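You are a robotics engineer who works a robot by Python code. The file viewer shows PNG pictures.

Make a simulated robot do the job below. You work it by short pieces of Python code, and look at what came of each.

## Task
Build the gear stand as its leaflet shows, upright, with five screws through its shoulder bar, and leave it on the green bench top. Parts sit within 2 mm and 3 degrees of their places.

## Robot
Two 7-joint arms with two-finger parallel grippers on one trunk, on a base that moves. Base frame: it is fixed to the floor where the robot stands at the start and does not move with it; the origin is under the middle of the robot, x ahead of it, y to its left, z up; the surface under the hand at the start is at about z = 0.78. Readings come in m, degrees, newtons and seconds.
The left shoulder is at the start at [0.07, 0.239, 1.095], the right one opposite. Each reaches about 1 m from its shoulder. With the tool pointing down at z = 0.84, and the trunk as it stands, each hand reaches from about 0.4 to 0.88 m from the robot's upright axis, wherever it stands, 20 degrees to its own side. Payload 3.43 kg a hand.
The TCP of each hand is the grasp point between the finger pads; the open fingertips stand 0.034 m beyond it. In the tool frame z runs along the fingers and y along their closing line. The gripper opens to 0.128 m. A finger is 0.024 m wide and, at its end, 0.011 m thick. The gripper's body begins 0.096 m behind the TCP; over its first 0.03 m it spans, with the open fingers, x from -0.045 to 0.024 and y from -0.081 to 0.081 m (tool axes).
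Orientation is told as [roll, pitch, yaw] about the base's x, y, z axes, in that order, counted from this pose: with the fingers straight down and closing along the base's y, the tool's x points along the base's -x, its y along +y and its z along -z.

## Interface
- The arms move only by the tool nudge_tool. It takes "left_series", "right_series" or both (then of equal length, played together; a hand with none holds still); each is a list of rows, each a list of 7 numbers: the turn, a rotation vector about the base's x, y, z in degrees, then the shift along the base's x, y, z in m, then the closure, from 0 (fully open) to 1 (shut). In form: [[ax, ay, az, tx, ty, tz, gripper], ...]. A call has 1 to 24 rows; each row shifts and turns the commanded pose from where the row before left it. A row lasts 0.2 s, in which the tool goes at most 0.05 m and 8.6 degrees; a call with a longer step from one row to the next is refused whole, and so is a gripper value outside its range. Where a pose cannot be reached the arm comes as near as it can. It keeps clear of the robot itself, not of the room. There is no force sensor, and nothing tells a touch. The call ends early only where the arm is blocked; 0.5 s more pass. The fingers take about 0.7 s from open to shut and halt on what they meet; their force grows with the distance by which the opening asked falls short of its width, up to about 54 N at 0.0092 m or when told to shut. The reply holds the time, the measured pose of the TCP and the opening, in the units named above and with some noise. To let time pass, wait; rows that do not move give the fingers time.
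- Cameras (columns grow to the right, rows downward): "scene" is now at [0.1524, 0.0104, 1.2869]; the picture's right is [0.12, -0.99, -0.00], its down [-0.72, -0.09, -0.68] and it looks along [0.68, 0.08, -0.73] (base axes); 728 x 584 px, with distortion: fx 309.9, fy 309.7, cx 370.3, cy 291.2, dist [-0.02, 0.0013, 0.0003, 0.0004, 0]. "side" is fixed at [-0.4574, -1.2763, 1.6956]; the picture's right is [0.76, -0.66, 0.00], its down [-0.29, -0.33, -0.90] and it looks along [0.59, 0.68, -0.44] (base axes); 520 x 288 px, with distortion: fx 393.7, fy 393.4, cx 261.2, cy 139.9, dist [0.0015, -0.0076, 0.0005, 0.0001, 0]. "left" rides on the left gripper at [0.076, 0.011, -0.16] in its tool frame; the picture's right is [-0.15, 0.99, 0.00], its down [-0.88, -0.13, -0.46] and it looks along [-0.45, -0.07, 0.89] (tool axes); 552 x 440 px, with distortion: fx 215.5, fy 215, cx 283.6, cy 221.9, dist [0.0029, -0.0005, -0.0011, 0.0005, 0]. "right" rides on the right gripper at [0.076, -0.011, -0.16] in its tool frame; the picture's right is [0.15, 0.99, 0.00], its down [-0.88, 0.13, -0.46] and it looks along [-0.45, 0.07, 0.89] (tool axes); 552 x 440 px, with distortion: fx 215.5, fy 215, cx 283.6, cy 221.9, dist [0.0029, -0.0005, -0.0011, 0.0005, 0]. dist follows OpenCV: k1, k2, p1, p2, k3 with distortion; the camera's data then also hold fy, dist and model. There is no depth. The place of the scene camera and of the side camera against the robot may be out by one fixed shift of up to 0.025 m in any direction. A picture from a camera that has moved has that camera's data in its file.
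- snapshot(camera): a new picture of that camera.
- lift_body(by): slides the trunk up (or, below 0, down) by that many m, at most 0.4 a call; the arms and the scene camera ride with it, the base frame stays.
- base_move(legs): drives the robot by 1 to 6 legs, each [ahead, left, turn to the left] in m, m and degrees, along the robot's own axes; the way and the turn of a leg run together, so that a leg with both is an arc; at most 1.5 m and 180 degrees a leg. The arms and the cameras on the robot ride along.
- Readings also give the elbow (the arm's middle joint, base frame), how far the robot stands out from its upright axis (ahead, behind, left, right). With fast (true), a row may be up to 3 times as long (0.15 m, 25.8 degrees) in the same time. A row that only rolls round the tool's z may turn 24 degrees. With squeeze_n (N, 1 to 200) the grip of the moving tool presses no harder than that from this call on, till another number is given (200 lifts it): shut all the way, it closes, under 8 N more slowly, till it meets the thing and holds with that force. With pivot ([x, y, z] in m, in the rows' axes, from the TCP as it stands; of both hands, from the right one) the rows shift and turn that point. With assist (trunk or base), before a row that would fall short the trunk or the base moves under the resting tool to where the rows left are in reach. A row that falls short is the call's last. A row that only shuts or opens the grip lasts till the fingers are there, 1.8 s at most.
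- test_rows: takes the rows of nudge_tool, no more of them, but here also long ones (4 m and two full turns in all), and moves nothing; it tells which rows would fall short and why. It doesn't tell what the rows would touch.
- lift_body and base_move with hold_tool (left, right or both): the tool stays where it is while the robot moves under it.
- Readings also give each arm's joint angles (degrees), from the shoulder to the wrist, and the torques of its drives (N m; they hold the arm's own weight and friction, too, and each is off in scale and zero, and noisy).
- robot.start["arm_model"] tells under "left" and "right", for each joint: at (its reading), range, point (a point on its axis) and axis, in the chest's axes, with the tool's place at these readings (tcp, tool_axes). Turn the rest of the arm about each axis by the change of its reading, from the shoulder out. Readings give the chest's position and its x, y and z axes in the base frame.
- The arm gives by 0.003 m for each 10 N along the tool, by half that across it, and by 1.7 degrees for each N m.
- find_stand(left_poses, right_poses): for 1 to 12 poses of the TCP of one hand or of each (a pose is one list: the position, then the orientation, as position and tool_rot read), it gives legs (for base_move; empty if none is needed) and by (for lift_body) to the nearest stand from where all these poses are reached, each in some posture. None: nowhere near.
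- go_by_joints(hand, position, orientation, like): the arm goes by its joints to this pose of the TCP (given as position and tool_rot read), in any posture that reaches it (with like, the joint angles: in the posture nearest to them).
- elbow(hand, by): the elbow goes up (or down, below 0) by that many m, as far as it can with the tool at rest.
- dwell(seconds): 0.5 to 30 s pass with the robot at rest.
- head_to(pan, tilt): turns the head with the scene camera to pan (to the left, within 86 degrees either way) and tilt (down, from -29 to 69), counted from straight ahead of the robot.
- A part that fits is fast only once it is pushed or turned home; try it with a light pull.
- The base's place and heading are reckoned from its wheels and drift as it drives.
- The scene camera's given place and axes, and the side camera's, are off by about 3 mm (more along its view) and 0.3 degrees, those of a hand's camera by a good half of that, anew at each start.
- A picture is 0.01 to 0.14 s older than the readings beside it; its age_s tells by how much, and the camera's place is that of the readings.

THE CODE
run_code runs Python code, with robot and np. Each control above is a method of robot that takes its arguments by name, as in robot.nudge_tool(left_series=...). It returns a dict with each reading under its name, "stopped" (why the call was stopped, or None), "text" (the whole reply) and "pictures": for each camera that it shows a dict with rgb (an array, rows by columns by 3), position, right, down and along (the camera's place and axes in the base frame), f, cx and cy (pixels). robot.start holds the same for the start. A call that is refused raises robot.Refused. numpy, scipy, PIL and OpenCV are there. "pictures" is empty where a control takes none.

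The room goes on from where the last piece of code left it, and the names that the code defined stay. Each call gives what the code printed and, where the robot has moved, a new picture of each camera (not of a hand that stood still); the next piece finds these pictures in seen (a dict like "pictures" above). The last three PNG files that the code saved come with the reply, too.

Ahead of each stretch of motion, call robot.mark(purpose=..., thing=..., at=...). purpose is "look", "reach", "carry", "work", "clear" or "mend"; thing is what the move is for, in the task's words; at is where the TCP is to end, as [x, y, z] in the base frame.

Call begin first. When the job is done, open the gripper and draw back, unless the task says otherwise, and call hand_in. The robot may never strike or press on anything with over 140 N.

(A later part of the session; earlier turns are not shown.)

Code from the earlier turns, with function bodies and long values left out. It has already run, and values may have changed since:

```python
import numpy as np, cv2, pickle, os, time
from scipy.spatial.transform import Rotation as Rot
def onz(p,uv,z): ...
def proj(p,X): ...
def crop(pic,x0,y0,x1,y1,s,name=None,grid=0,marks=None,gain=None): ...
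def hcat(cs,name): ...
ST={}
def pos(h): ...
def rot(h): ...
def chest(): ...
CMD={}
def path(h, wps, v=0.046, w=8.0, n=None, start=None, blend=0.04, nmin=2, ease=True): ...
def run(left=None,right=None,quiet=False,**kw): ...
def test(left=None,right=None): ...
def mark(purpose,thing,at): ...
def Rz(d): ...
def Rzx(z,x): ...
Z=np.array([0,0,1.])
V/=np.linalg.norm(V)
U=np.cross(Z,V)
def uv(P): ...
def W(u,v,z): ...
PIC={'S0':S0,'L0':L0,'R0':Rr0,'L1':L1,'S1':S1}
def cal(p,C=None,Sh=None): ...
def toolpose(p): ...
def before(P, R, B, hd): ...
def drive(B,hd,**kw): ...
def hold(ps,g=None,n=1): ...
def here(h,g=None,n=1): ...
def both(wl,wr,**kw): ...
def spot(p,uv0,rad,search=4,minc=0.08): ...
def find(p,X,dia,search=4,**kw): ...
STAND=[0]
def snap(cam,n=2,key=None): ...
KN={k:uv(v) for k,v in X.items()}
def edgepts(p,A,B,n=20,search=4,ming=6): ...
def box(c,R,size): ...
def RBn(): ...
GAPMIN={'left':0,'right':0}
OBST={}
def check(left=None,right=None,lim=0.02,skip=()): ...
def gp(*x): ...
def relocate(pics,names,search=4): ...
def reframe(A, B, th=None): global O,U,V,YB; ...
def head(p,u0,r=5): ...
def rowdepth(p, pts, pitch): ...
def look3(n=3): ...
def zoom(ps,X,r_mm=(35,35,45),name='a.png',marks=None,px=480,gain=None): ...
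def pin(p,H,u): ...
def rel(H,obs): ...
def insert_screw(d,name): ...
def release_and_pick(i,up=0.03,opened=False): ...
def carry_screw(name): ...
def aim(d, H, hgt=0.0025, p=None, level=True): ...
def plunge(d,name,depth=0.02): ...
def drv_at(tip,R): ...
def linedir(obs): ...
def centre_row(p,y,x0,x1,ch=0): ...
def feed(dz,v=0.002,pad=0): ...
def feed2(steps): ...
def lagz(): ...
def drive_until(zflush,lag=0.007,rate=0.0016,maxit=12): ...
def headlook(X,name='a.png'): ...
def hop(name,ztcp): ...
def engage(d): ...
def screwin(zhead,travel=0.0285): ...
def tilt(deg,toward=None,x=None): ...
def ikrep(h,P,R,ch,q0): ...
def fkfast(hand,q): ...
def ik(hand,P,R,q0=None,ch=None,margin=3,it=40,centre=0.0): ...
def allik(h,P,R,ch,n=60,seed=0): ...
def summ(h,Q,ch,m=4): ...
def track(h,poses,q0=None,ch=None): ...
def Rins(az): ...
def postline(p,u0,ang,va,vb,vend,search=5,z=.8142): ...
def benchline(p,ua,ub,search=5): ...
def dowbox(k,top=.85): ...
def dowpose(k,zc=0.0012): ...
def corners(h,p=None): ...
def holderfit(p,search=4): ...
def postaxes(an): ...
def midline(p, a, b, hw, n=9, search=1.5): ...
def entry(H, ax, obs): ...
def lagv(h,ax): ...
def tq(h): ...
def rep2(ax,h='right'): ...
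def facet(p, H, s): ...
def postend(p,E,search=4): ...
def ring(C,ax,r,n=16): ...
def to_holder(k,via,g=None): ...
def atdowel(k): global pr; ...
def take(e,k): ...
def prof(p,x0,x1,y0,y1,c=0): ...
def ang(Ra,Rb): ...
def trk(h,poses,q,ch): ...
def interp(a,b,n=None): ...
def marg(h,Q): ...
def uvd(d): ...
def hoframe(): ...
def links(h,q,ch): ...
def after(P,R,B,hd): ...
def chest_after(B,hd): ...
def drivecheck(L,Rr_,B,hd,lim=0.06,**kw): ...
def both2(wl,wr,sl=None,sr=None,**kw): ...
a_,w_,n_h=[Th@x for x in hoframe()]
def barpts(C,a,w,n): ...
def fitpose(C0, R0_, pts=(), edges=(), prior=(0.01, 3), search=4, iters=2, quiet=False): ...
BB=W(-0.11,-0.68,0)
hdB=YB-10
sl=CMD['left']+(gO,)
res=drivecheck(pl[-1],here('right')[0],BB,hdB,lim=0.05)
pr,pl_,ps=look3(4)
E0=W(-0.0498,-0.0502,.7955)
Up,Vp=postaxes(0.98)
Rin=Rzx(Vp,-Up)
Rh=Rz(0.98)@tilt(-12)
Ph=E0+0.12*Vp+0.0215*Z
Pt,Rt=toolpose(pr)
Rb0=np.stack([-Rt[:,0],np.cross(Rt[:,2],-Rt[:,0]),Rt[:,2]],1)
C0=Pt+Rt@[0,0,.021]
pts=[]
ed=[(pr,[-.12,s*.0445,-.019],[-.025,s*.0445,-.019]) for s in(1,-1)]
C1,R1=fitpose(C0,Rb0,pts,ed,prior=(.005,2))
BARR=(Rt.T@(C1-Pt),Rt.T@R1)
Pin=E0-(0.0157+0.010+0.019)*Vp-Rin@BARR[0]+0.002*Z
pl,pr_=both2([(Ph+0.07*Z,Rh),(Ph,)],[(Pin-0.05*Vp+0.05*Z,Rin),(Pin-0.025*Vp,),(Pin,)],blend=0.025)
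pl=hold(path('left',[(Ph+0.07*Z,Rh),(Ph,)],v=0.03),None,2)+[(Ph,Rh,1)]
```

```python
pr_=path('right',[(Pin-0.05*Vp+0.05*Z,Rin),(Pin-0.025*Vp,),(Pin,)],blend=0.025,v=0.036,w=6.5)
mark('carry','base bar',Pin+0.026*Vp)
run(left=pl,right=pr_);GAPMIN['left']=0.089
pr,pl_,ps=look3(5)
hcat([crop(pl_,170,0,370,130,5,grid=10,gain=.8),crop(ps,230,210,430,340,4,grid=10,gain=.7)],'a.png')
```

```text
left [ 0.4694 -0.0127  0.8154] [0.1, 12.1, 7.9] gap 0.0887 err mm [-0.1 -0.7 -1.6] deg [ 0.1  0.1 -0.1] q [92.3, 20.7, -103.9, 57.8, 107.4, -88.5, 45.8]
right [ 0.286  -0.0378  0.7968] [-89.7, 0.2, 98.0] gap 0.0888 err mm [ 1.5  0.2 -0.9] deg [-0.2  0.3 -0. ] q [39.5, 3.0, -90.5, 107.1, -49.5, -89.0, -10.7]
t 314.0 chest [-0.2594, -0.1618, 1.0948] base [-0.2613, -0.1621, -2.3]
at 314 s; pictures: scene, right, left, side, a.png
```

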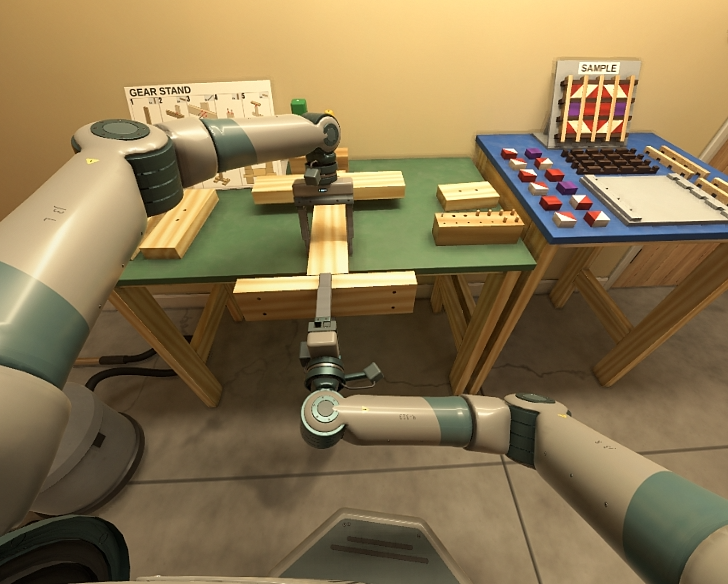

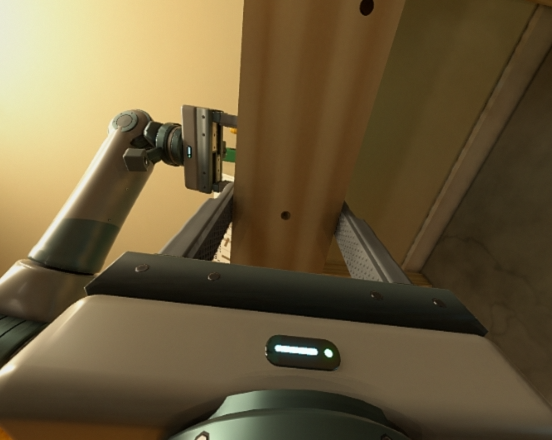

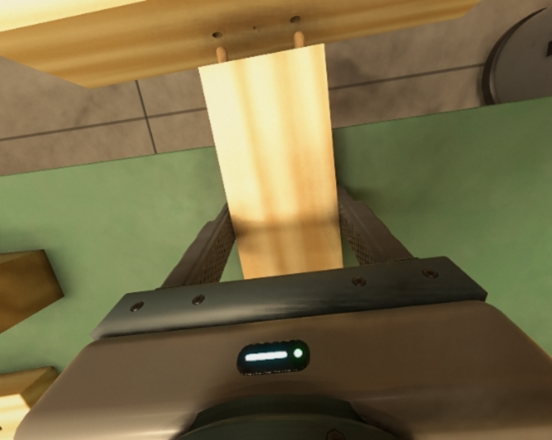

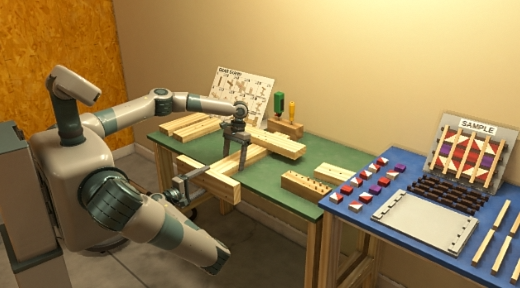

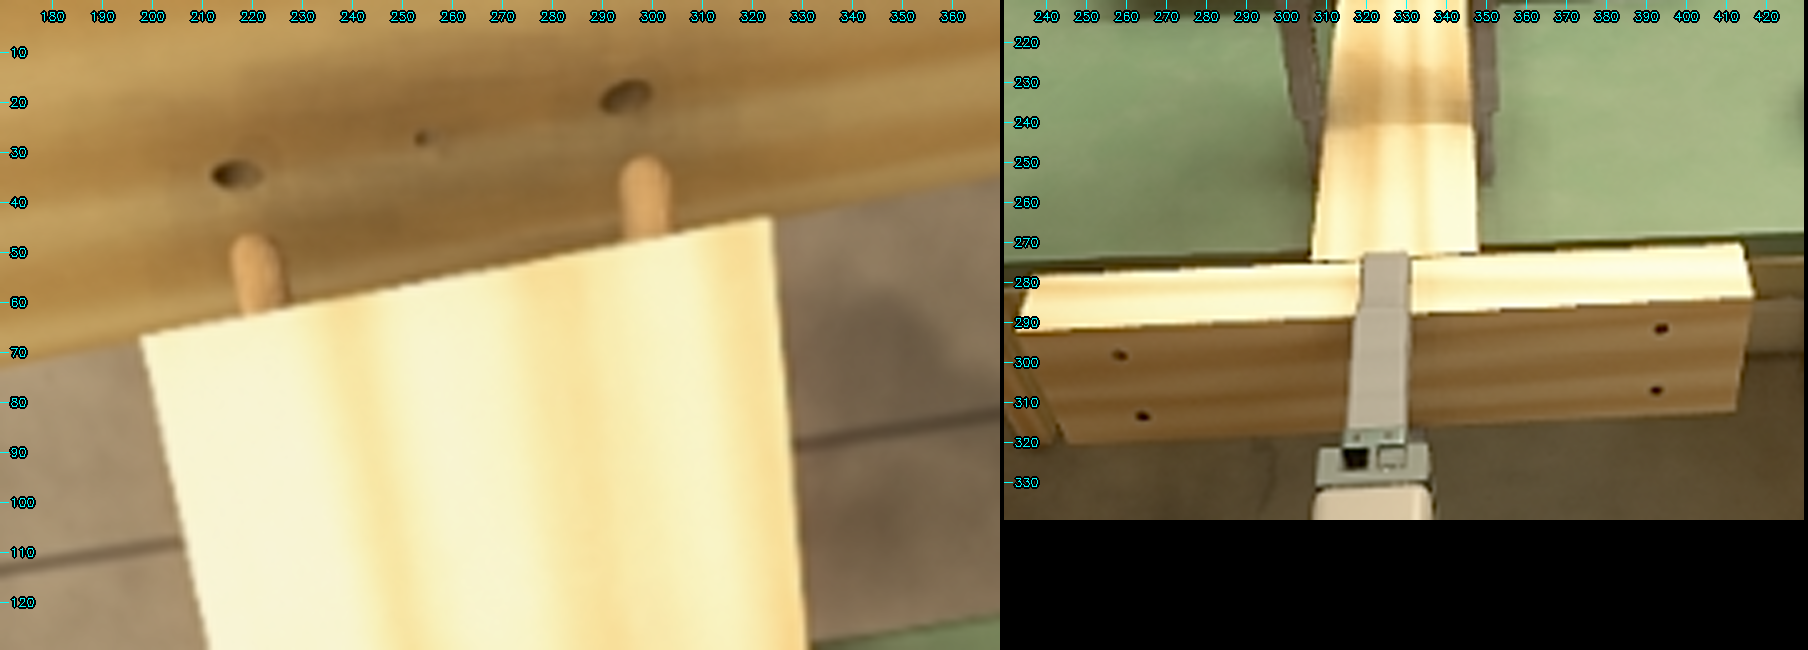

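```python
def fixcam(p,Cfit,Rfit,Ctrue,Rtrue):
    # move the camera so that the body fitted at Cfit,Rfit lies at Ctrue,Rtrue
    T=Rtrue@Rfit.T;q=dict(p);q['position']=Ctrue+T@(p['position']-Cfit)
    for k in('right','down','along'): q[k]=T@p[k]
    return q
Rp=np.stack([-Up,Vp,Z],1)   # post frame: x right, y along, z up; origin at the end's centre
def postedges(p,y1=.1,end=((-.04,.04),)):
    return [(p,[s*.0445,.004,.019],[s*.0445,y1,.019],20) for s in(1,-1)]+[(p,[a,0,.019],[b,0,.019],10) for a,b in end]
def dowelmid(p,x,L0,L1):
    a=proj(p,E0+Rp@[x,-L0,0]);b=proj(p,E0+Rp@[x,-L1,0]);return a,b
Cf,Rf=fitpose(E0,Rp,edges=postedges(pl_),prior=(.002,.25))
qL_=fixcam(pl_,Cf,Rf,E0,Rp)
for x in(.03,-.03):
    print('dowel pred',proj(qL_,E0+Rp@[x,-.0155,0]).round(1),proj(qL_,ring(E0+Rp@[x,-.0155,0],Vp,.0033,64)).min(0).round(1))
im=pl_['rgb'];print([(y,int(im[y,219:222,0].mean())) for y in range(43,52)],[(y,int(im[y,297:300,0].mean())) for y in range(27,36)])
ps0=cal(PIC['post5s']);u=spot(ps0,np.array([327.6,279.9]),0.8,2);print('pilot',u,proj(ps0,E0))
Cs0,Rs0=fitpose(E0,Rp,edges=postedges(ps0,.09),prior=(.002,.02))
Cs,Rs=fitpose(E0,Rp,edges=postedges(ps,.09,((-.04,-.016),(.016,.04))),prior=(.002,.02),search=2)
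print(proj(fixcam(ps0,Cs0,Rs0,E0,Rp),E0))
```

```text
fit shift(body) mm [ 0.2  1.2 -0.9] turn(body) deg [-0.02 -0.    0.  ] pts [] edges [(20, -0.01), (20, -0.01), (10, -0.02)]
dowel pred [221.1  51.2] [216.7  48.9]
dowel pred [298.4  36.2] [294.1  33.5]
[(43, 138), (44, 136), (45, 135), (46, 141), (47, 165), (48, 180), (49, 189), (50, 195), (51, 198)] [(27, 121), (28, 120), (29, 119), (30, 123), (31, 146), (32, 177), (33, 193), (34, 200), (35, 202)]
pilot [327.9943 280.1783] [327.9228 280.3709]
fit shift(body) mm [-0.7 -0.3  0.4] turn(body) deg [0. 0. 0.] pts [] edges [(20, 0.01), (20, -0.03), (10, 0.03)]
fit shift(body) mm [-0.3 -0.8  0.4] turn(body) deg [ 0. -0.  0.] pts [] edges [(20, 0.07), (20, -0.06), (10, 0.86), (10, -0.86)]
[327.5643 280.3336]
at 314 s; pictures: none, as the robot has not moved
```

```python
def darkc(p,u0,rx,ry,ang=0):
    # centre of a dark elliptic hole by its outline (hull of what is darker than the ring around it)
    im=p['rgb'].astype(np.float32);r=int(max(rx,ry)+5);x,y=int(round(u0[0])),int(round(u0[1]))
    w=cv2.resize(im[max(y-r,0):y+r+1,x-r:x+r+1],None,fx=8,fy=8,interpolation=cv2.INTER_CUBIC);y0=max(y-r,0)
    yy,xx=np.mgrid[:w.shape[0],:w.shape[1]];X=x-r+(xx+.5)/8-.5-u0[0];Y=y0+(yy+.5)/8-.5-u0[1];c,s=np.cos(np.radians(ang)),np.sin(np.radians(ang))
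    Xr,Yr=c*X+s*Y,-s*X+c*Y;g=w[...,0]
    rim=((Xr/(rx+1.5))**2+(Yr/(ry+1.5))**2>1)&((Xr/(rx+3))**2+(Yr/(ry+3))**2<1);ins=(Xr/(rx+1.5))**2+(Yr/(ry+1.5))**2<1
    k=np.linalg.lstsq(np.c_[np.ones(rim.sum()),X[rim],Y[rim]],g[rim],rcond=None)[0];dk=1-g/(k[0]+k[1]*X+k[2]*Y)
    core=(Xr/rx)**2+(Yr/ry)**2<.6;t=max(0.5*np.percentile(dk[core],25),.05)
    m=(dk>t)&ins;hull=cv2.convexHull(np.argwhere(m)[:,::-1].astype(np.int32));M=cv2.moments(hull)
    return np.array([x-r+(M['m10']/M['m00']+.5)/8-.5,y0+(M['m01']/M['m00']+.5)/8-.5])
def barnow(): P,R=pos('right'),rot('right');return P+R@BARR[0],R@BARR[1]
def barfit(pl_,ps,hl,hs):
    Cf,Rf=fitpose(E0,Rp,edges=postedges(pl_),prior=(.002,.25),quiet=True);qL_=fixcam(pl_,Cf,Rf,E0,Rp)
    Cs,Rs=fitpose(E0,Rp,edges=postedges(ps,.09,()),prior=(.002,.02),search=2,quiet=True)
    qS=dict(ps);qS['position']=ps['position']+(E0-Cs)+0.0002*Z
    C0,R0_=barnow();pts=[]
    for m,u in hl: pts.append((qL_,np.array(m),u))
    for m in [[s*.135,t*.024,-.019] for s in(1,-1) for t in(1,-1)]:
        u=spot(qS,proj(qS,C0+R0_@m),1.8,3);pts.append((qS,np.array(m),u))
    sg=np.sign(R0_[2,1])
    ed=[(qL_,[x0,-sg*.0445,.019],[x1,-sg*.0445,.019]) for x0,x1 in((-.16,-.07),(.07,.16))]
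    C,R=fitpose(C0,R0_,pts,ed,prior=(.01,2))
    F=C+R@[0,0,.019]-E0;Rt=np.stack([Up,np.cross(Vp,Up),Vp],1);rv=np.degrees(Rot.from_matrix(R@Rt.T).as_rotvec())
    print('face centre - post end: u %.1f v %.1f z %.1f mm; turn about u,v,z'%(F@Up*1e3,F@Vp*1e3,F[2]*1e3),uvd(rv).round(2));return F,rv,qL_
h1=darkc(pl_,(294.7,19.0),5,3,-20);h2=darkc(pl_,(217,34.6),5,3,0);print(h1,h2)
F,rv,qL_=barfit(pl_,ps,[([.03,0,.019],h1),([-.03,0,.019],h2)],None)
crop(pl_,200,5,320,70,10,'a.png',grid=10,marks=[h1,h2])
```

```text
[294.6393  18.8878] [216.5878  34.5031]
Traceback (most recent call last):
  File "code159", line 27, in <module>
    F,rv,qL_=barfit(pl_,ps,[([.03,0,.019],h1),([-.03,0,.019],h2)],None)
             ~~~~~~^^^^^^^^^^^^^^^^^^^^^^^^^^^^^^^^^^^^^^^^^^^^^^^^^^^^
  File "code159", line 23, in barfit
    C,R=fitpose(C0,R0_,pts,ed,prior=(.01,2))
        ~~~~~~~^^^^^^^^^^^^^^^^^^^^^^^^^^^^^
  File "code150", line 16, in fitpose
    s=least_squares(f,np.zeros(6),x_scale=1e-3,loss='soft_l1',f_scale=1.5)
  File "code150", line 11, in f
    for p,m,u in pts: r.append((proj(p,Cn+Rn@m)-u)/.15)
                                ~~~~~~~~~~~~~~~^~
TypeError: unsupported operand type(s) for -: 'float' and 'NoneType'
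at 314 s; pictures: none, as the robot has not moved
```

```python
def barfit(pl_,ps,hl,hs):
    Cf,Rf=fitpose(E0,Rp,edges=postedges(pl_),prior=(.002,.25),quiet=True);qL_=fixcam(pl_,Cf,Rf,E0,Rp)
    Cs,Rs=fitpose(E0,Rp,edges=postedges(ps,.09,()),prior=(.002,.02),search=2,quiet=True)
    qS=dict(ps);qS['position']=ps['position']+(E0-Cs)+0.0002*Z
    C0,R0_=barnow();pts=[]
    for m,u in hl: pts.append((qL_,np.array(m),u))
    for m in [[s*.135,t*.024,-.019] for s in(1,-1) for t in(1,-1)]:
        u0=proj(qS,C0+R0_@m);u0=min(hs,key=lambda h:np.linalg.norm(h-u0));u=darkc(qS,u0,2,1.3);pts.append((qS,np.array(m),u))
    print([x[2].round(1).tolist() for x in pts])
    sg=np.sign(R0_[2,1])
    ed=[(qL_,[x0,-sg*.0445,.019],[x1,-sg*.0445,.019]) for x0,x1 in((-.16,-.07),(.07,.16))]
    C,R=fitpose(C0,R0_,pts,ed,prior=(.01,2))
    F=C+R@[0,0,.019]-E0;Rt=np.stack([Up,np.cross(Vp,Up),Vp],1);rv=np.degrees(Rot.from_matrix(R@Rt.T).as_rotvec())
    print('face centre - post end: u %.1f v %.1f z %.1f mm; turn about u,v,z'%(F@Up*1e3,F@Vp*1e3,F[2]*1e3),uvd(rv).round(2));return F,rv,qL_
hs=np.array([(258.4,298.3),(264.2,313.4),(393.7,291.6),(392.3,307)])
F,rv,qL_=barfit(pl_,ps,[([.03,0,.019],h1),([-.03,0,.019],h2)],hs)
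crop(pl_,200,5,320,70,10,'a.png',grid=10,marks=[h1,h2])
```

```text
[[294.6, 18.9], [216.6, 34.5], [258.5, 298.4], [264.2, 313.6], [393.8, 291.7], [392.7, 307.2]]
fit shift(body) mm [-1.2 -2.8 -3.4] turn(body) deg [ 0.02 -0.92 -0.17] pts [[-0.1, -0.1], [0.3, -0.0], [0.2, -0.2], [0.4, 0.0], [0.0, -0.0], [-0.0, -0.0]] edges [(11, 0.1), (14, -0.06)]
face centre - post end: u -1.3 v -27.7 z -2.0 mm; turn about u,v,z [ 0.63  0.33 -0.12]
at 314 s; pictures: a.png
```

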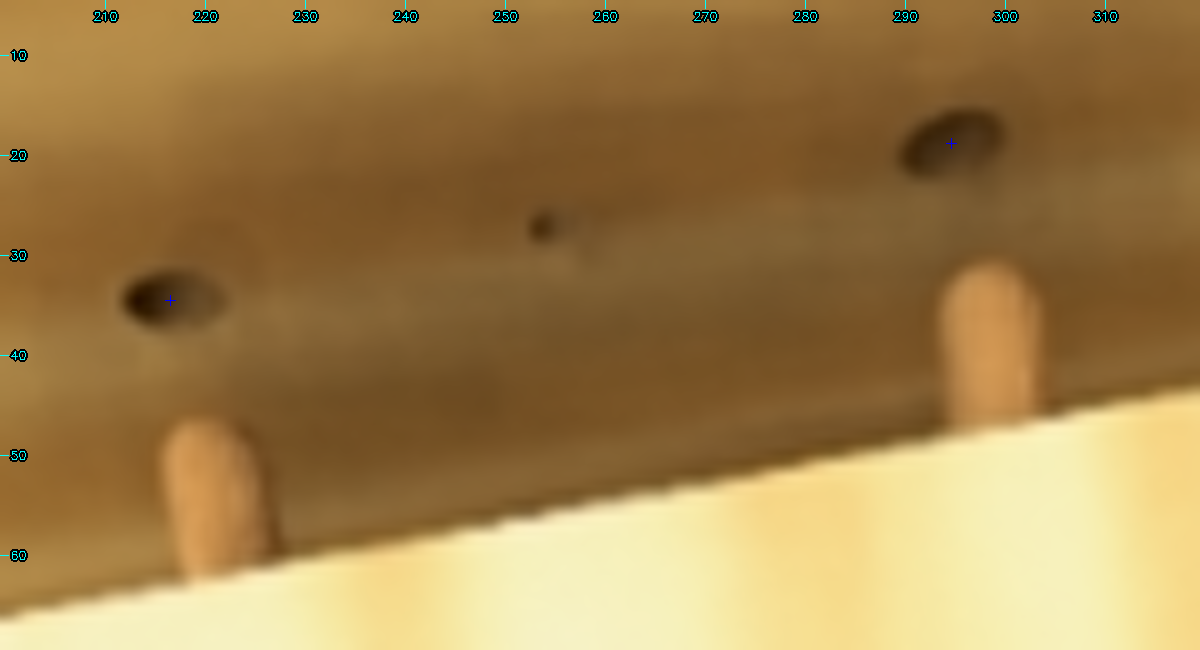

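```python
def corr(F,rv,dv,k=1.0):
    P,R=CMD['right'];T=Rot.from_rotvec(-np.radians(rv)*k).as_matrix();Fc=P+R@(BARR[0]+[0,0,.019])
    return Fc+T@(P-Fc)-(F@Up)*Up-F[2]*Z+dv*Vp,T@R
P1,R1=corr(F,rv,0.0085,0.8)
run(right=path('right',[(P1,R1)],v=0.005),quiet=True);rep2(Vp)
pr,pl_,ps=look3(5)
hcat([crop(pl_,200,10,320,75,9,grid=10),crop(ps,230,240,430,340,3,grid=10,gain=.7)],'a.png')
```

```text
t 315.2 tcp [-0.0489 -0.1079  0.7983] lag uvz [-0.7 -0.6  1. ] gap 0.0888 rot [ 0.   0.4 -0.2] other [-0.0482  0.0695  0.8154] tq [ 21.51 -10.8    6.73   8.23  -2.68   0.6   -0.05]
at 315 s; pictures: scene, right, side, a.png
```

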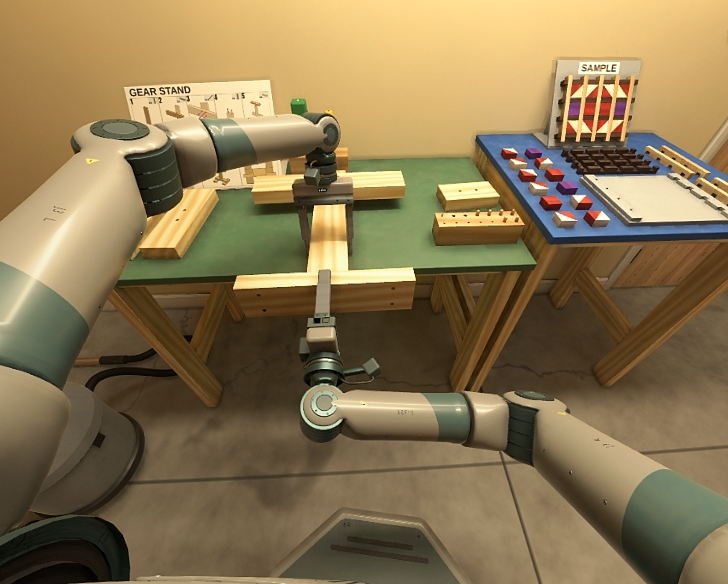

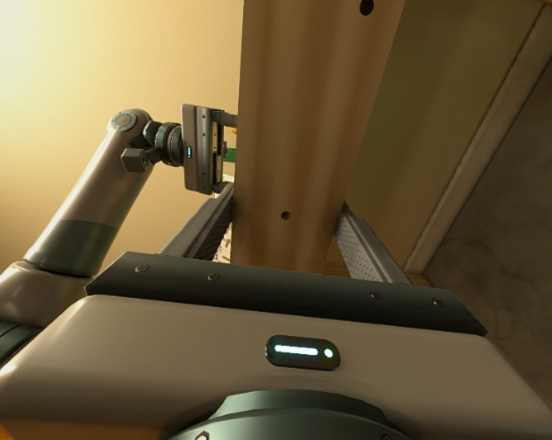

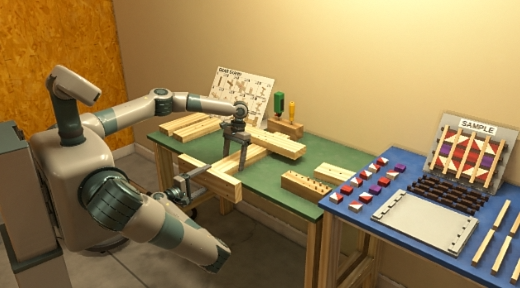

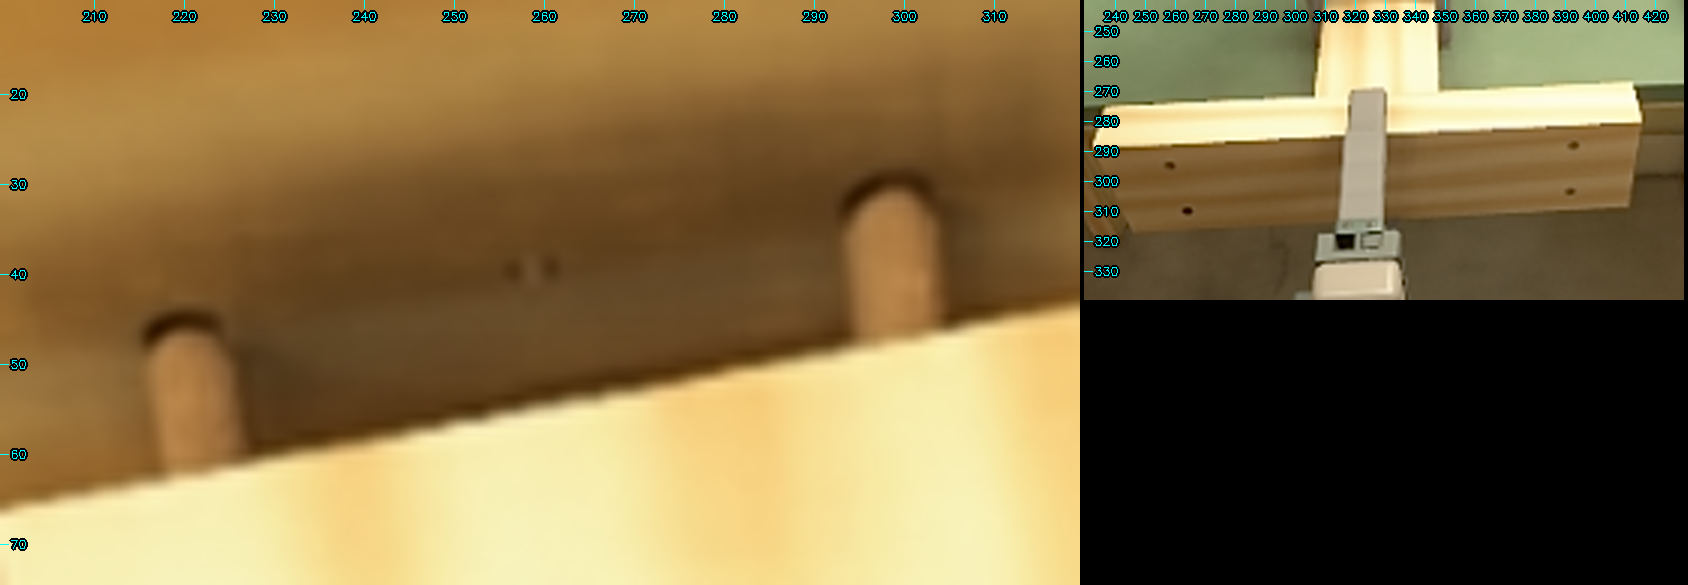

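```python
hs=np.array([(258,294.7),(264,309.9),(392.6,288.2),(391.5,303.3)])
F,rv,qL_=barfit(pl_,ps,[([.03,0,.019],np.array([298.2,31.9])),([-.03,0,.019],np.array([220.0,47.2])),([0,0,.019],np.array([258.6,39.5]))],hs)
```

```text
[[298.2, 31.9], [220.0, 47.2], [258.6, 39.5], [258.2, 294.7], [264.0, 309.8], [392.7, 288.0], [391.6, 303.4]]
fit shift(body) mm [-1.8 -3.  -1.9] turn(body) deg [ 0.38 -0.83 -0.25] pts [[-0.3, 0.0], [0.4, -0.3], [0.1, 0.0], [0.3, -0.3], [0.4, 0.0], [-0.1, -0.1], [-0.1, 0.0]] edges [(13, -0.33), (14, 0.04)]
face centre - post end: u -0.0 v -18.5 z -0.5 mm; turn about u,v,z [ 0.58  0.25 -0.13]
at 315 s; pictures: none, as the robot has not moved
```

```python
P1=CMD['right'][0]+0.0004*Z;R1=CMD['right'][1];PL1=CMD['left'][0].copy()
mark('work','base bar onto the dowels',P1+0.0185*Vp)
run(right=path('right',[(P1+0.0005*Vp,),(P1+0.0075*Vp,)],v=0.003,blend=0.0005),quiet=True);rep2(Vp)
def gapnow():
    global pl_
    pl_=snap('left',4);Cf,Rf=fitpose(E0+(pos('left')-PLm),Rp,edges=postedges(pl_,.08),prior=(.003,.5),quiet=True);q=fixcam(pl_,Cf,Rf,E0,Rp);return q
PLm=pos('left').copy()
q=gapnow()
crop(pl_,200,10,330,80,9,'a.png',grid=10,marks=proj(q,np.array([E0-g*Vp for g in(.0185,.015,.01)])))
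```

```text
t 316.5 tcp [-0.0483 -0.102   0.7981] lag uvz [-1.1  1.   1.6] gap 0.0888 rot [-0.1  0.4 -0.3] other [-0.0466  0.0689  0.8165] tq [23.42 -9.94  7.67  6.52 -2.36  0.56  0.17]
at 317 s; pictures: scene, right, side, a.png
```

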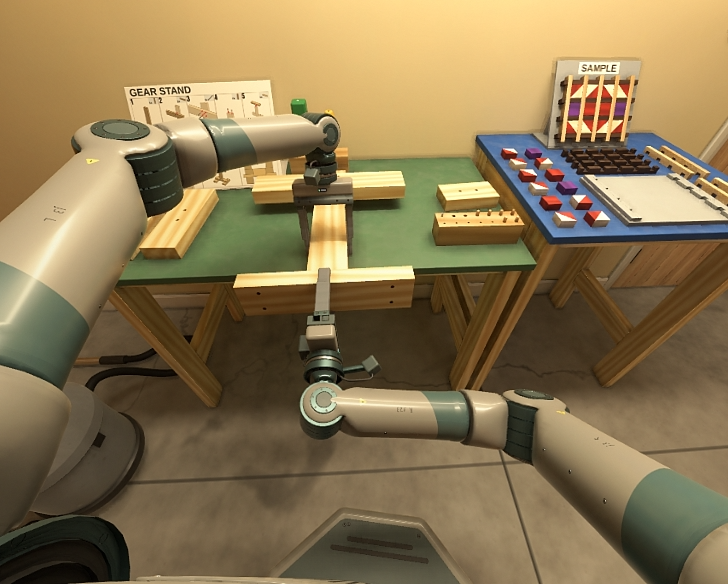

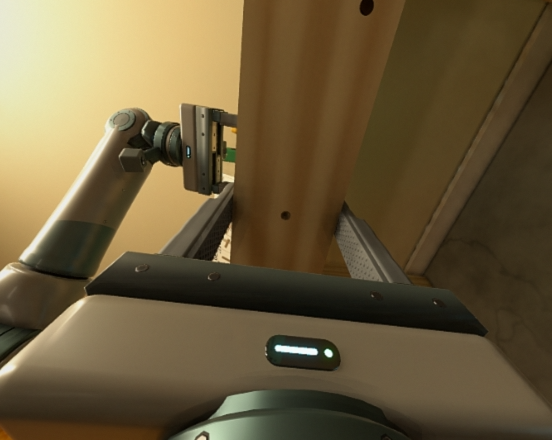

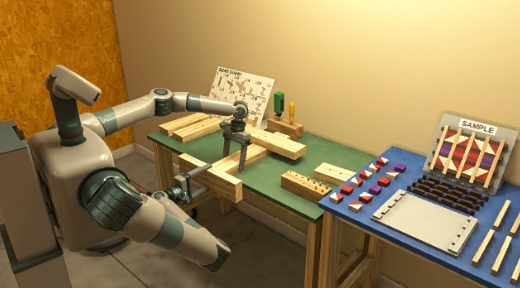

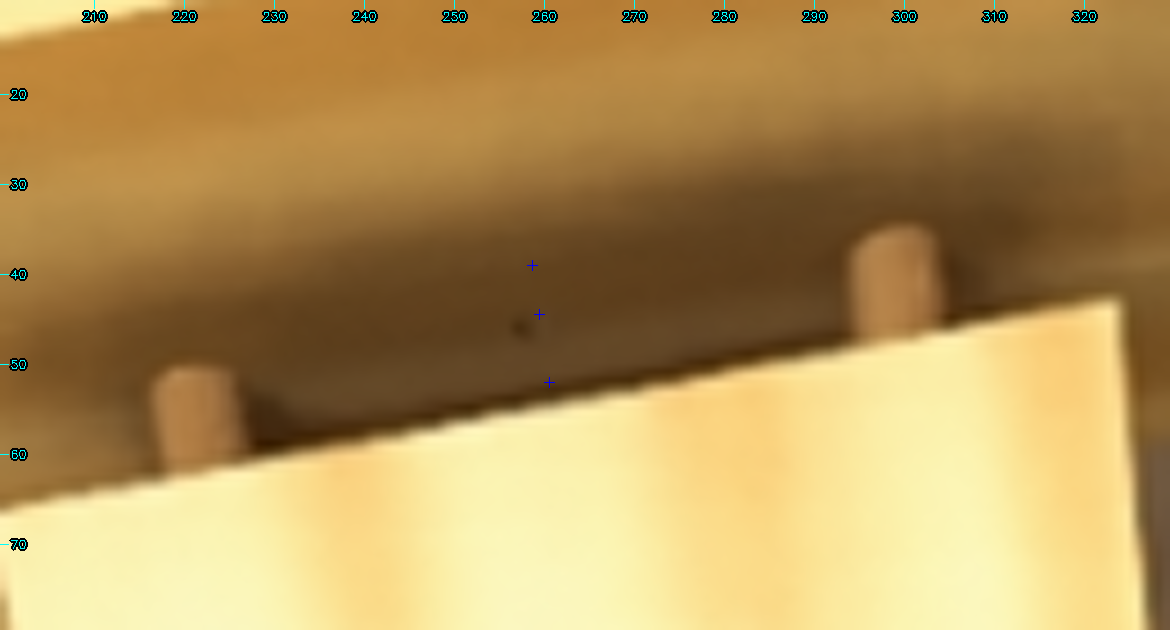

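```python
def gapmeas():
    q=gapnow();out=[]
    for g0 in(0.001,0.006,0.012):
        e=edgepts(q,E0+Rp@[-.04,-g0,.0445],E0+Rp@[.04,-g0,.0445],12,5,ming=15)
        if len(e)>8: X=(onz(q,e,E0[2]+.0445)-E0)@Rp;k=np.polyfit(X[:,0],X[:,1],1);out.append((round(-k[1]*1e3,1),round(np.degrees(k[0]),2)))
    print('gap by top edge',out);return q
run(**both([(PL1-0.012*Vp,)],[(CMD['right'][0]+0.021*Vp,)],v=0.005),quiet=True);rep2(Vp)
q=gapmeas()
crop(pl_,180,0,350,90,7,'a.png',grid=10,marks=proj(q,np.array([E0-g*Vp+.0445*Z for g in(.01,.005,.0)])))
```

```text
t 318.1 tcp [-0.046  -0.0925  0.799 ] lag uvz [-3.1 12.5  0.7] gap 0.0886 rot [0.1 0.4 0. ] other [-0.0457  0.0689  0.8167] tq [31.34 -4.59 16.86 -0.76 -1.81  0.46  0.07]
gap by top edge [(np.float64(7.4), np.float64(0.06))]
at 318 s; pictures: scene, right, side, a.png
```

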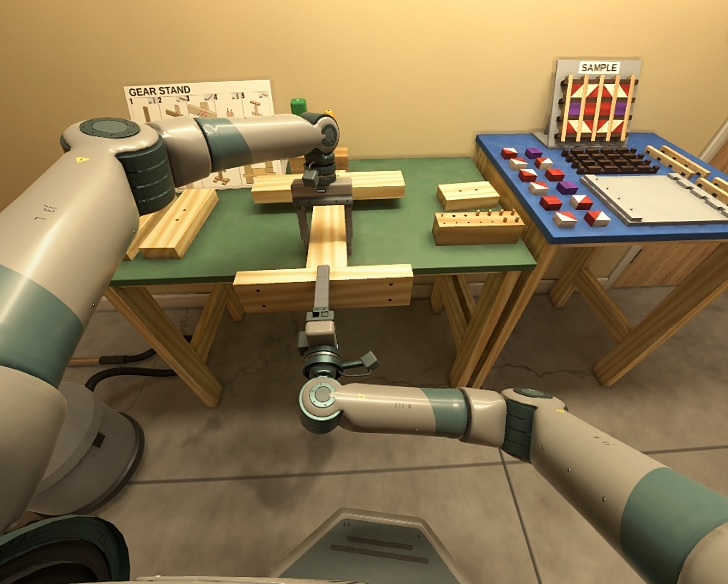

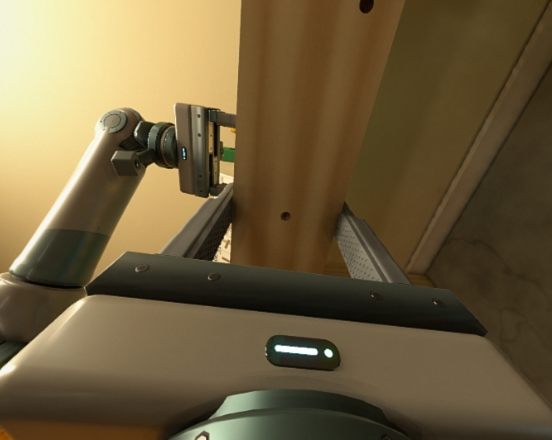

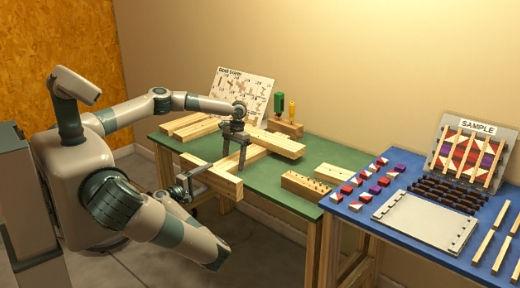

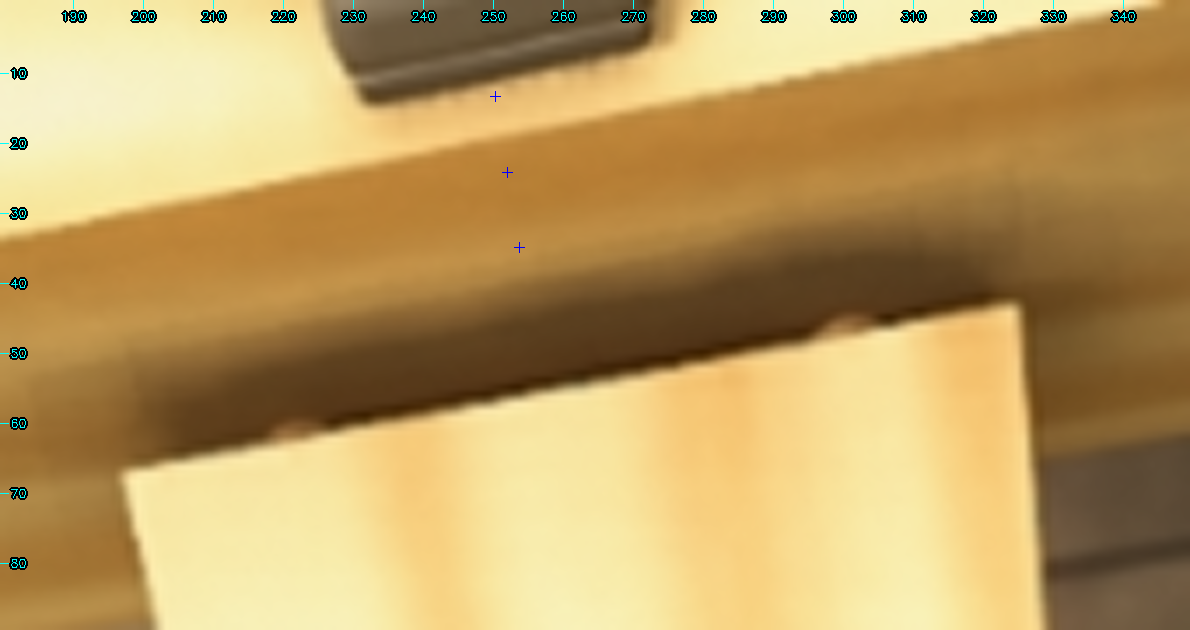

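```python
run(**both([(CMD['left'][0]-0.011*Vp,)],[(CMD['right'][0]+0.017*Vp-0.002*U,)],v=0.005),quiet=True);rep2(Vp);print(ST['left_tool_rot'],tq('left'))
q=gapmeas()
crop(pl_,180,0,350,90,7,'a.png',grid=10,marks=proj(q,np.array([E0-g*Vp+.0445*Z for g in(.01,.005,.0)])))
```

```text
t 319.7 tcp [-0.0466 -0.0795  0.7995] lag uvz [-4.3 16.5  0.2] gap 0.0888 rot [0.2 0.5 0.4] other [-0.0446  0.0589  0.8193] tq [33.95 -2.71 19.71 -2.96 -2.14  0.14  0.01]
[-0.1, 9.7, 7.9] [21.16 -5.76 10.38 11.93  8.48 -6.8   0.32]
gap by top edge []
at 320 s; pictures: scene, right, left, side, a.png
```

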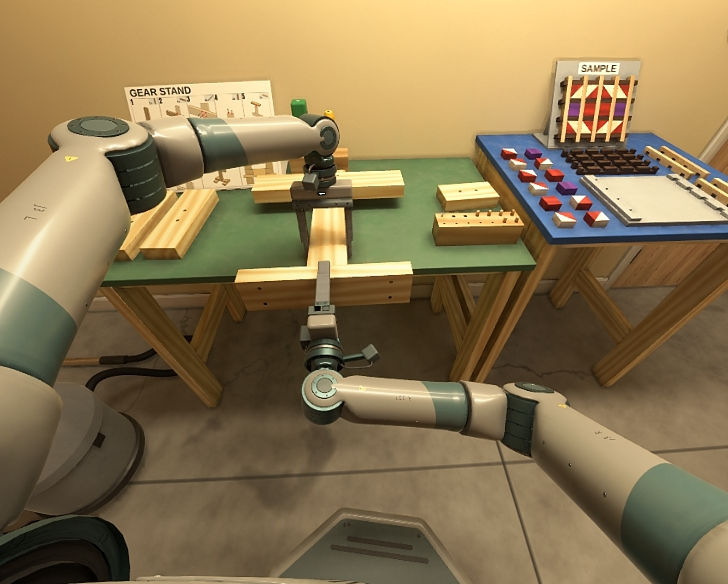

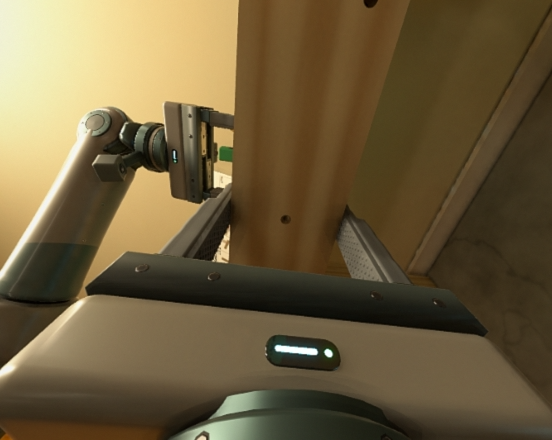

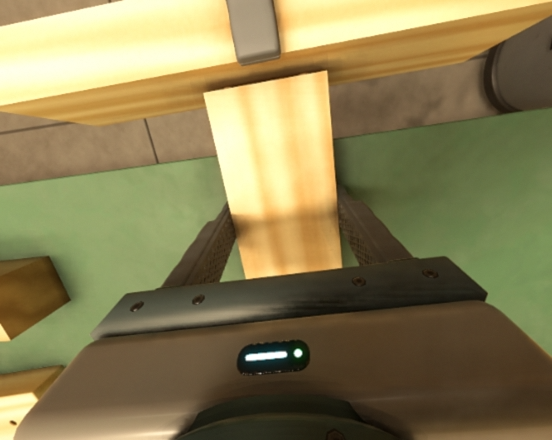

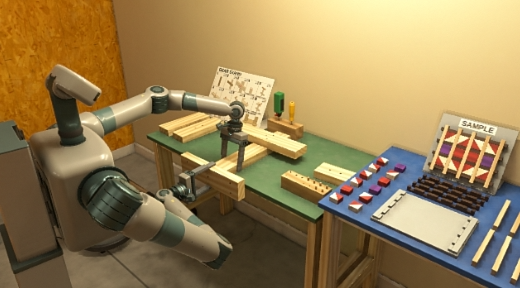

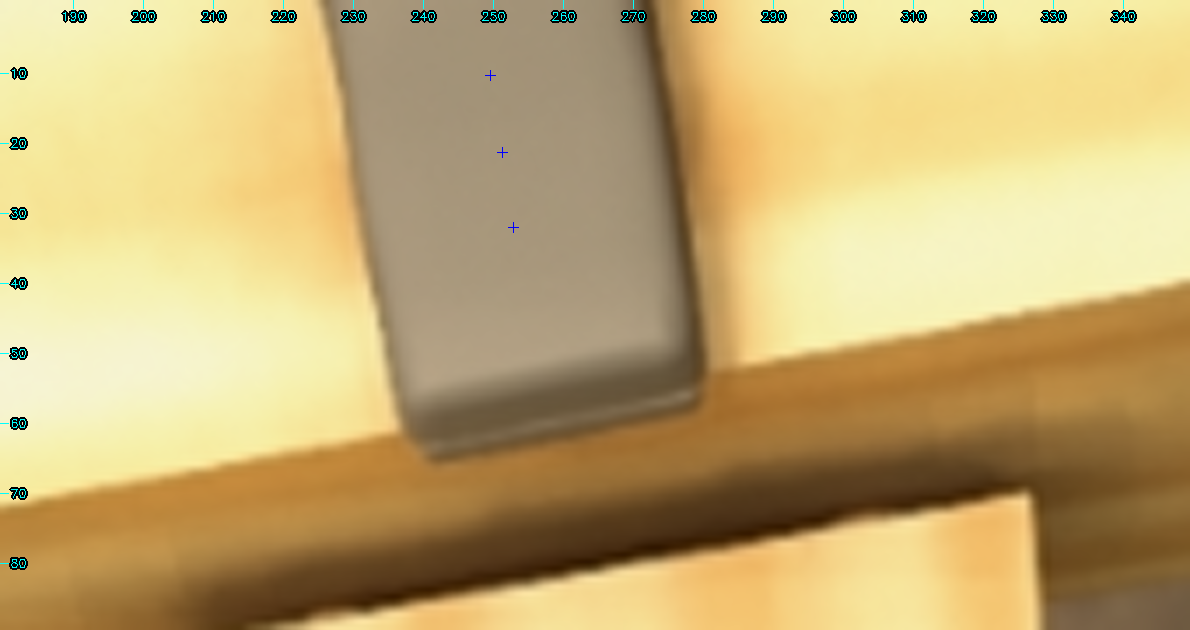

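```python
def postfit(p,corners):
    a,b=[onz(p,np.array(c,float),.8145) for c in corners];C0=(a+b)/2;C0[2]=.7955
    Cf,Rf=fitpose(C0,Rp,edges=postedges(p,.07),prior=(.003,.7),search=3);return Cf,Rf
def gapmeas(p,Cf,Rf):
    q=fixcam(p,Cf,Rf,E0,Rp);X=[]
    for x0,x1 in((-.09,-.025),(.025,.09)):
        for g0 in(0.001,0.006):
            e=edgepts(q,E0+Rp@[x0,-g0,.0445],E0+Rp@[x1,-g0,.0445],12,6,ming=15)
            if len(e)>8: X.append((onz(q,e,E0[2]+.0445)-E0)@Rp);break
    X=np.vstack(X);k=np.polyfit(X[:,0],X[:,1],1);print('gap by top edge',round(-k[1]*1e3,2),'yaw',round(np.degrees(k[0]),2),'rms',(np.polyval(k,X[:,0])-X[:,1]).std().round(5))
    X=[]
    for x0,x1 in((-.16,-.08),(.08,.16)):
        e=edgepts(q,E0+Rp@[x0,-.002,-.0445],E0+Rp@[x1,-.002,-.0445],12,5)
        if len(e)>5: X.append((onz(q,e,E0[2]-.0445)-E0)@Rp)
    X=np.vstack(X);print('gap by low edge',(-np.median(X[:,1])*1e3).round(2),len(X))
    return q
Cf,Rf=postfit(pl_,[(204,92.5),(327,70)]);print(uv(Cf))
q=gapmeas(pl_,Cf,Rf)
pr=snap('right',3);ps=snap('scene',4)
hcat([crop(pl_,180,30,350,120,6,grid=10,marks=proj(q,np.array([E0-g*Vp+.0445*Z+.03*U for g in(.005,.0)]))),crop(pr,220,160,380,280,4,gain=.6)],'a.png')
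```

```text
fit shift(body) mm [ 0.6 -0.1  0.1] turn(body) deg [-0.03  0.05 -0.14] pts [] edges [(20, 0.01), (20, 0.01), (10, 0.01)]
[-0.0472 -0.0434  0.7956]
gap by top edge 5.13 yaw 0.03 rms 3e-05
gap by low edge 5.68 12
at 320 s; pictures: a.png
```

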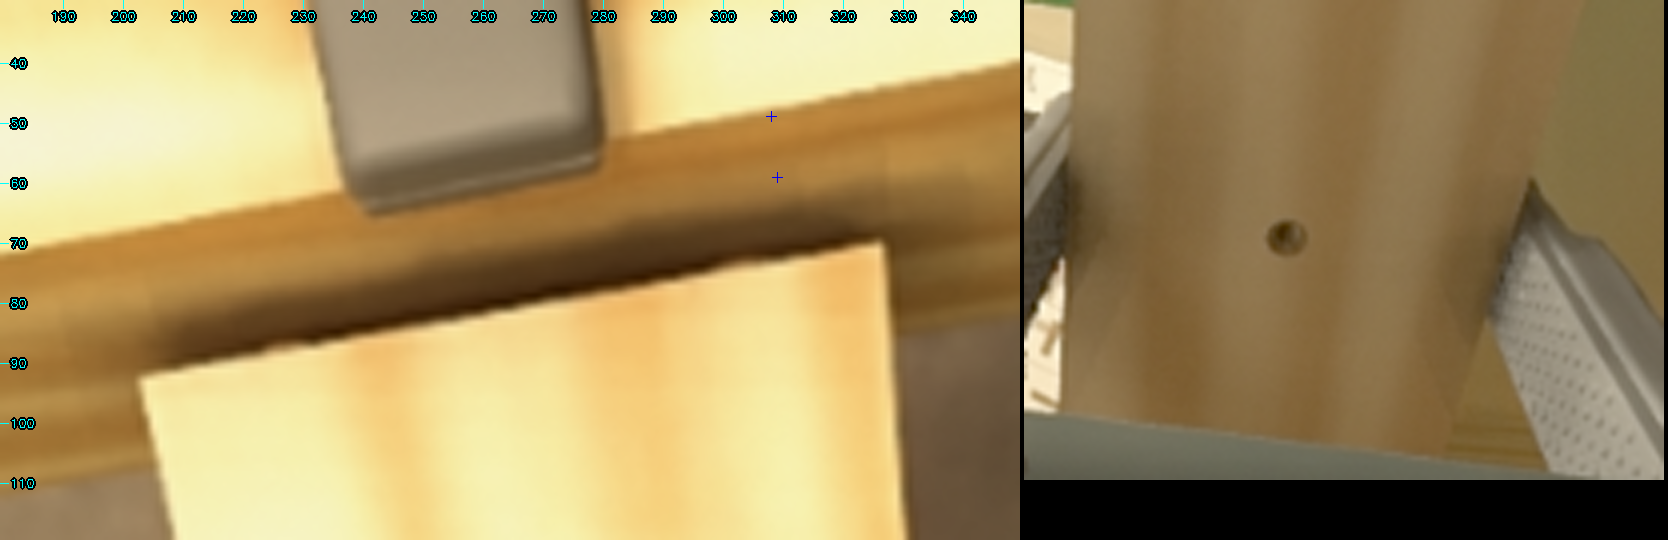

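```python
def force(h,t0):
    c,A=chest();p,r,pts,axs=fkfast(h,ST[h+'_joint angles']);J=np.vstack([np.cross(axs,p-pts).T,axs.T]);dt=tq(h)-np.array(t0)
    x=np.linalg.lstsq(np.vstack([J.T/np.array([1.5,1.5,1,1,.3,.3,.15])[:,None],np.c_[np.zeros((3,3)),np.eye(3)/.7]]),np.r_[dt/np.array([1.5,1.5,1,1,.3,.3,.15]),0,0,0],rcond=None)[0]
    return uvd(A@x[:3]).round(1),uvd(A@x[3:]).round(2)
print('right force',force('right',[22.3,-10.4,7.1,7.6,-2.55,0.58,0.05]))
Ecur=Cf.copy();Ecur[2]=.7955
mk=[W(-.096,.462,.8465),W(-.096,.462,.7765),W(-.096,.532,.8465),W(*KN['capNL']),W(*KN['capFL']),W(*KN['cap1']),W(*KN['cap2'])]
crop(ps,320,135,520,225,7,'a.png',grid=10,marks=proj(ps,np.array(mk)))
print(uv(onz(ps,np.array([[404.5,171.5],[405.5,184]]),.852)))
```

```text
right force (array([-0.1, 44.8, -0.9]), array([ 0.2 , -0.03, -0.08]))
[[-0.2637  0.3361  0.852 ]
 [-0.257   0.2614  0.852 ]]
at 320 s; pictures: a.png
```

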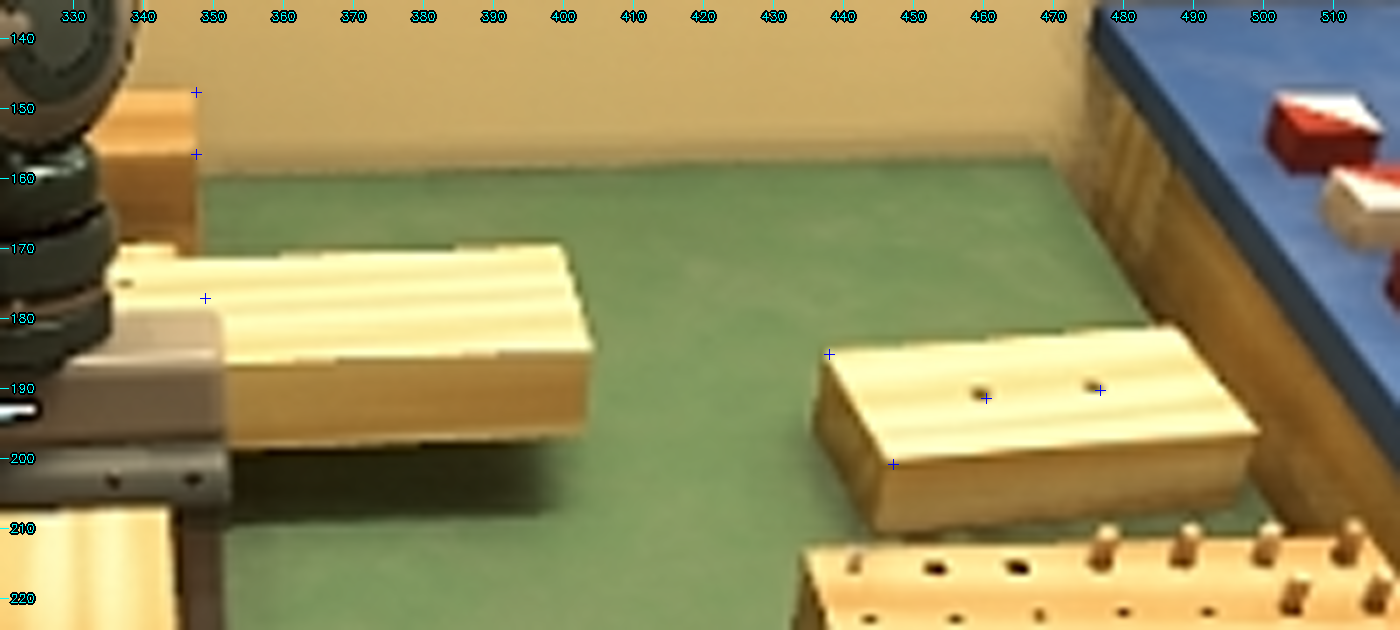

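```python
Tz=Rz(-1.4);Enew=W(-0.155,uv(Ecur)[1],.7955)
PLu=CMD['left'][0]+0.0085*Vp;PRu=CMD['right'][0]-0.013*Vp+0.003*U
RLu=CMD['left'][1];RRu=CMD['right'][1]
tr=lambda P:Enew+Tz@(P-Ecur)
d=both([(PLu,),(tr(PLu),Tz@RLu)],[(PRu,),(tr(PRu),Tz@RRu)],v=0.016,blend=0.008)
N=9
a=[(CMD['left'][0]+t*(PLu-CMD['left'][0]),RLu,1) for t in(.5,1)];b=[(CMD['right'][0]+t*(PRu-CMD['right'][0]),RRu,1) for t in(.5,1)]
a+=path('left',[(tr(PLu),Tz@RLu)],start=a[-1],n=N);b+=path('right',[(tr(PRu),Tz@RRu)],start=b[-1],n=N)
test(left=a,right=b);Q=track('left',a)
```

```text
every row is in reach
left max err 0.0001 at 1 end [  91.    7. -103.   47.  108.  -89.   48.] min [  91.    7. -103.   47.  107.  -89.   48.] max [  92.   22. -103.   63.  108.  -88.   49.] step 2.0
at 320 s; pictures: scene, side
```

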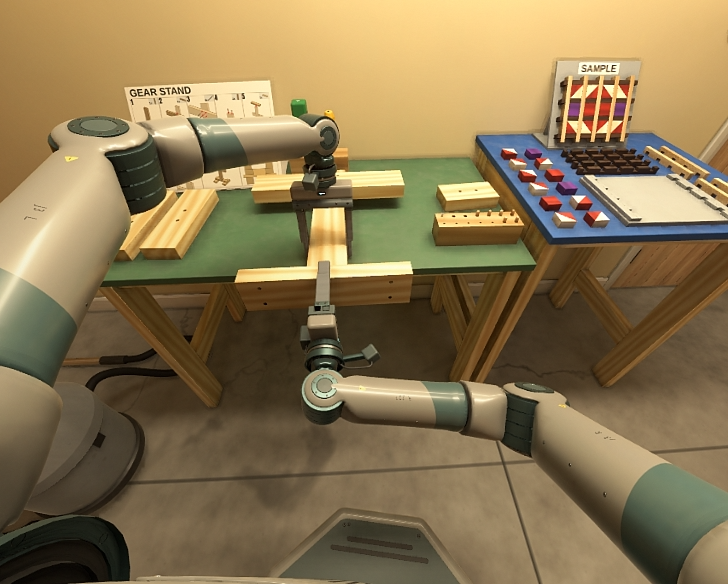

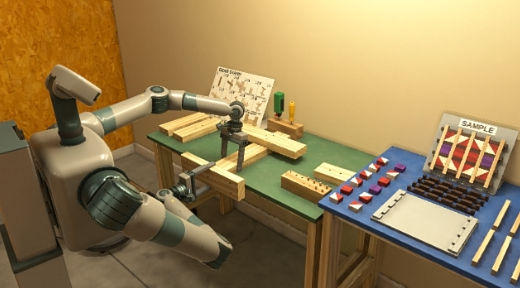

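```python
mark('carry','post with base bar (slide clear of the drivers)',a[-1][0])
run(left=a,right=b);rep2(V)
pr,pl_,ps=look3(4)
hcat([crop(pl_,140,20,400,200,3,grid=20),crop(ps,300,130,520,320,4,grid=10)],'a.png')
```

```text
left [ 0.4732 -0.1184  0.8179] [0.2, 11.5, 7.3] gap 0.0887 err mm [4.7 5.  0.9] deg [ 0.3 -0.5  0.7] q [91.5, 8.7, -103.1, 49.6, 107.9, -88.6, 49.0]
right [ 0.3353 -0.1354  0.7988] [-90.1, -0.1, 97.3] gap 0.0888 err mm [-2.6  0.9 -0.9] deg [0.3 0.4 0.6] q [42.3, 15.8, -87.3, 112.6, -46.2, -82.9, -6.7]
t 322.3 chest [-0.2583, -0.1624, 1.0956] base [-0.2613, -0.1621, -2.3]
t 322.3 tcp [-0.1538 -0.0785  0.7988] lag uvz [-1.2  2.5  0.9] gap 0.0888 rot [0.3 0.4 0.6] other [-0.1538  0.0605  0.8179] tq [25.88 -5.35 10.16  5.44 -2.95  0.95 -0.4 ]
at 322 s; pictures: scene, right, left, side, a.png
```

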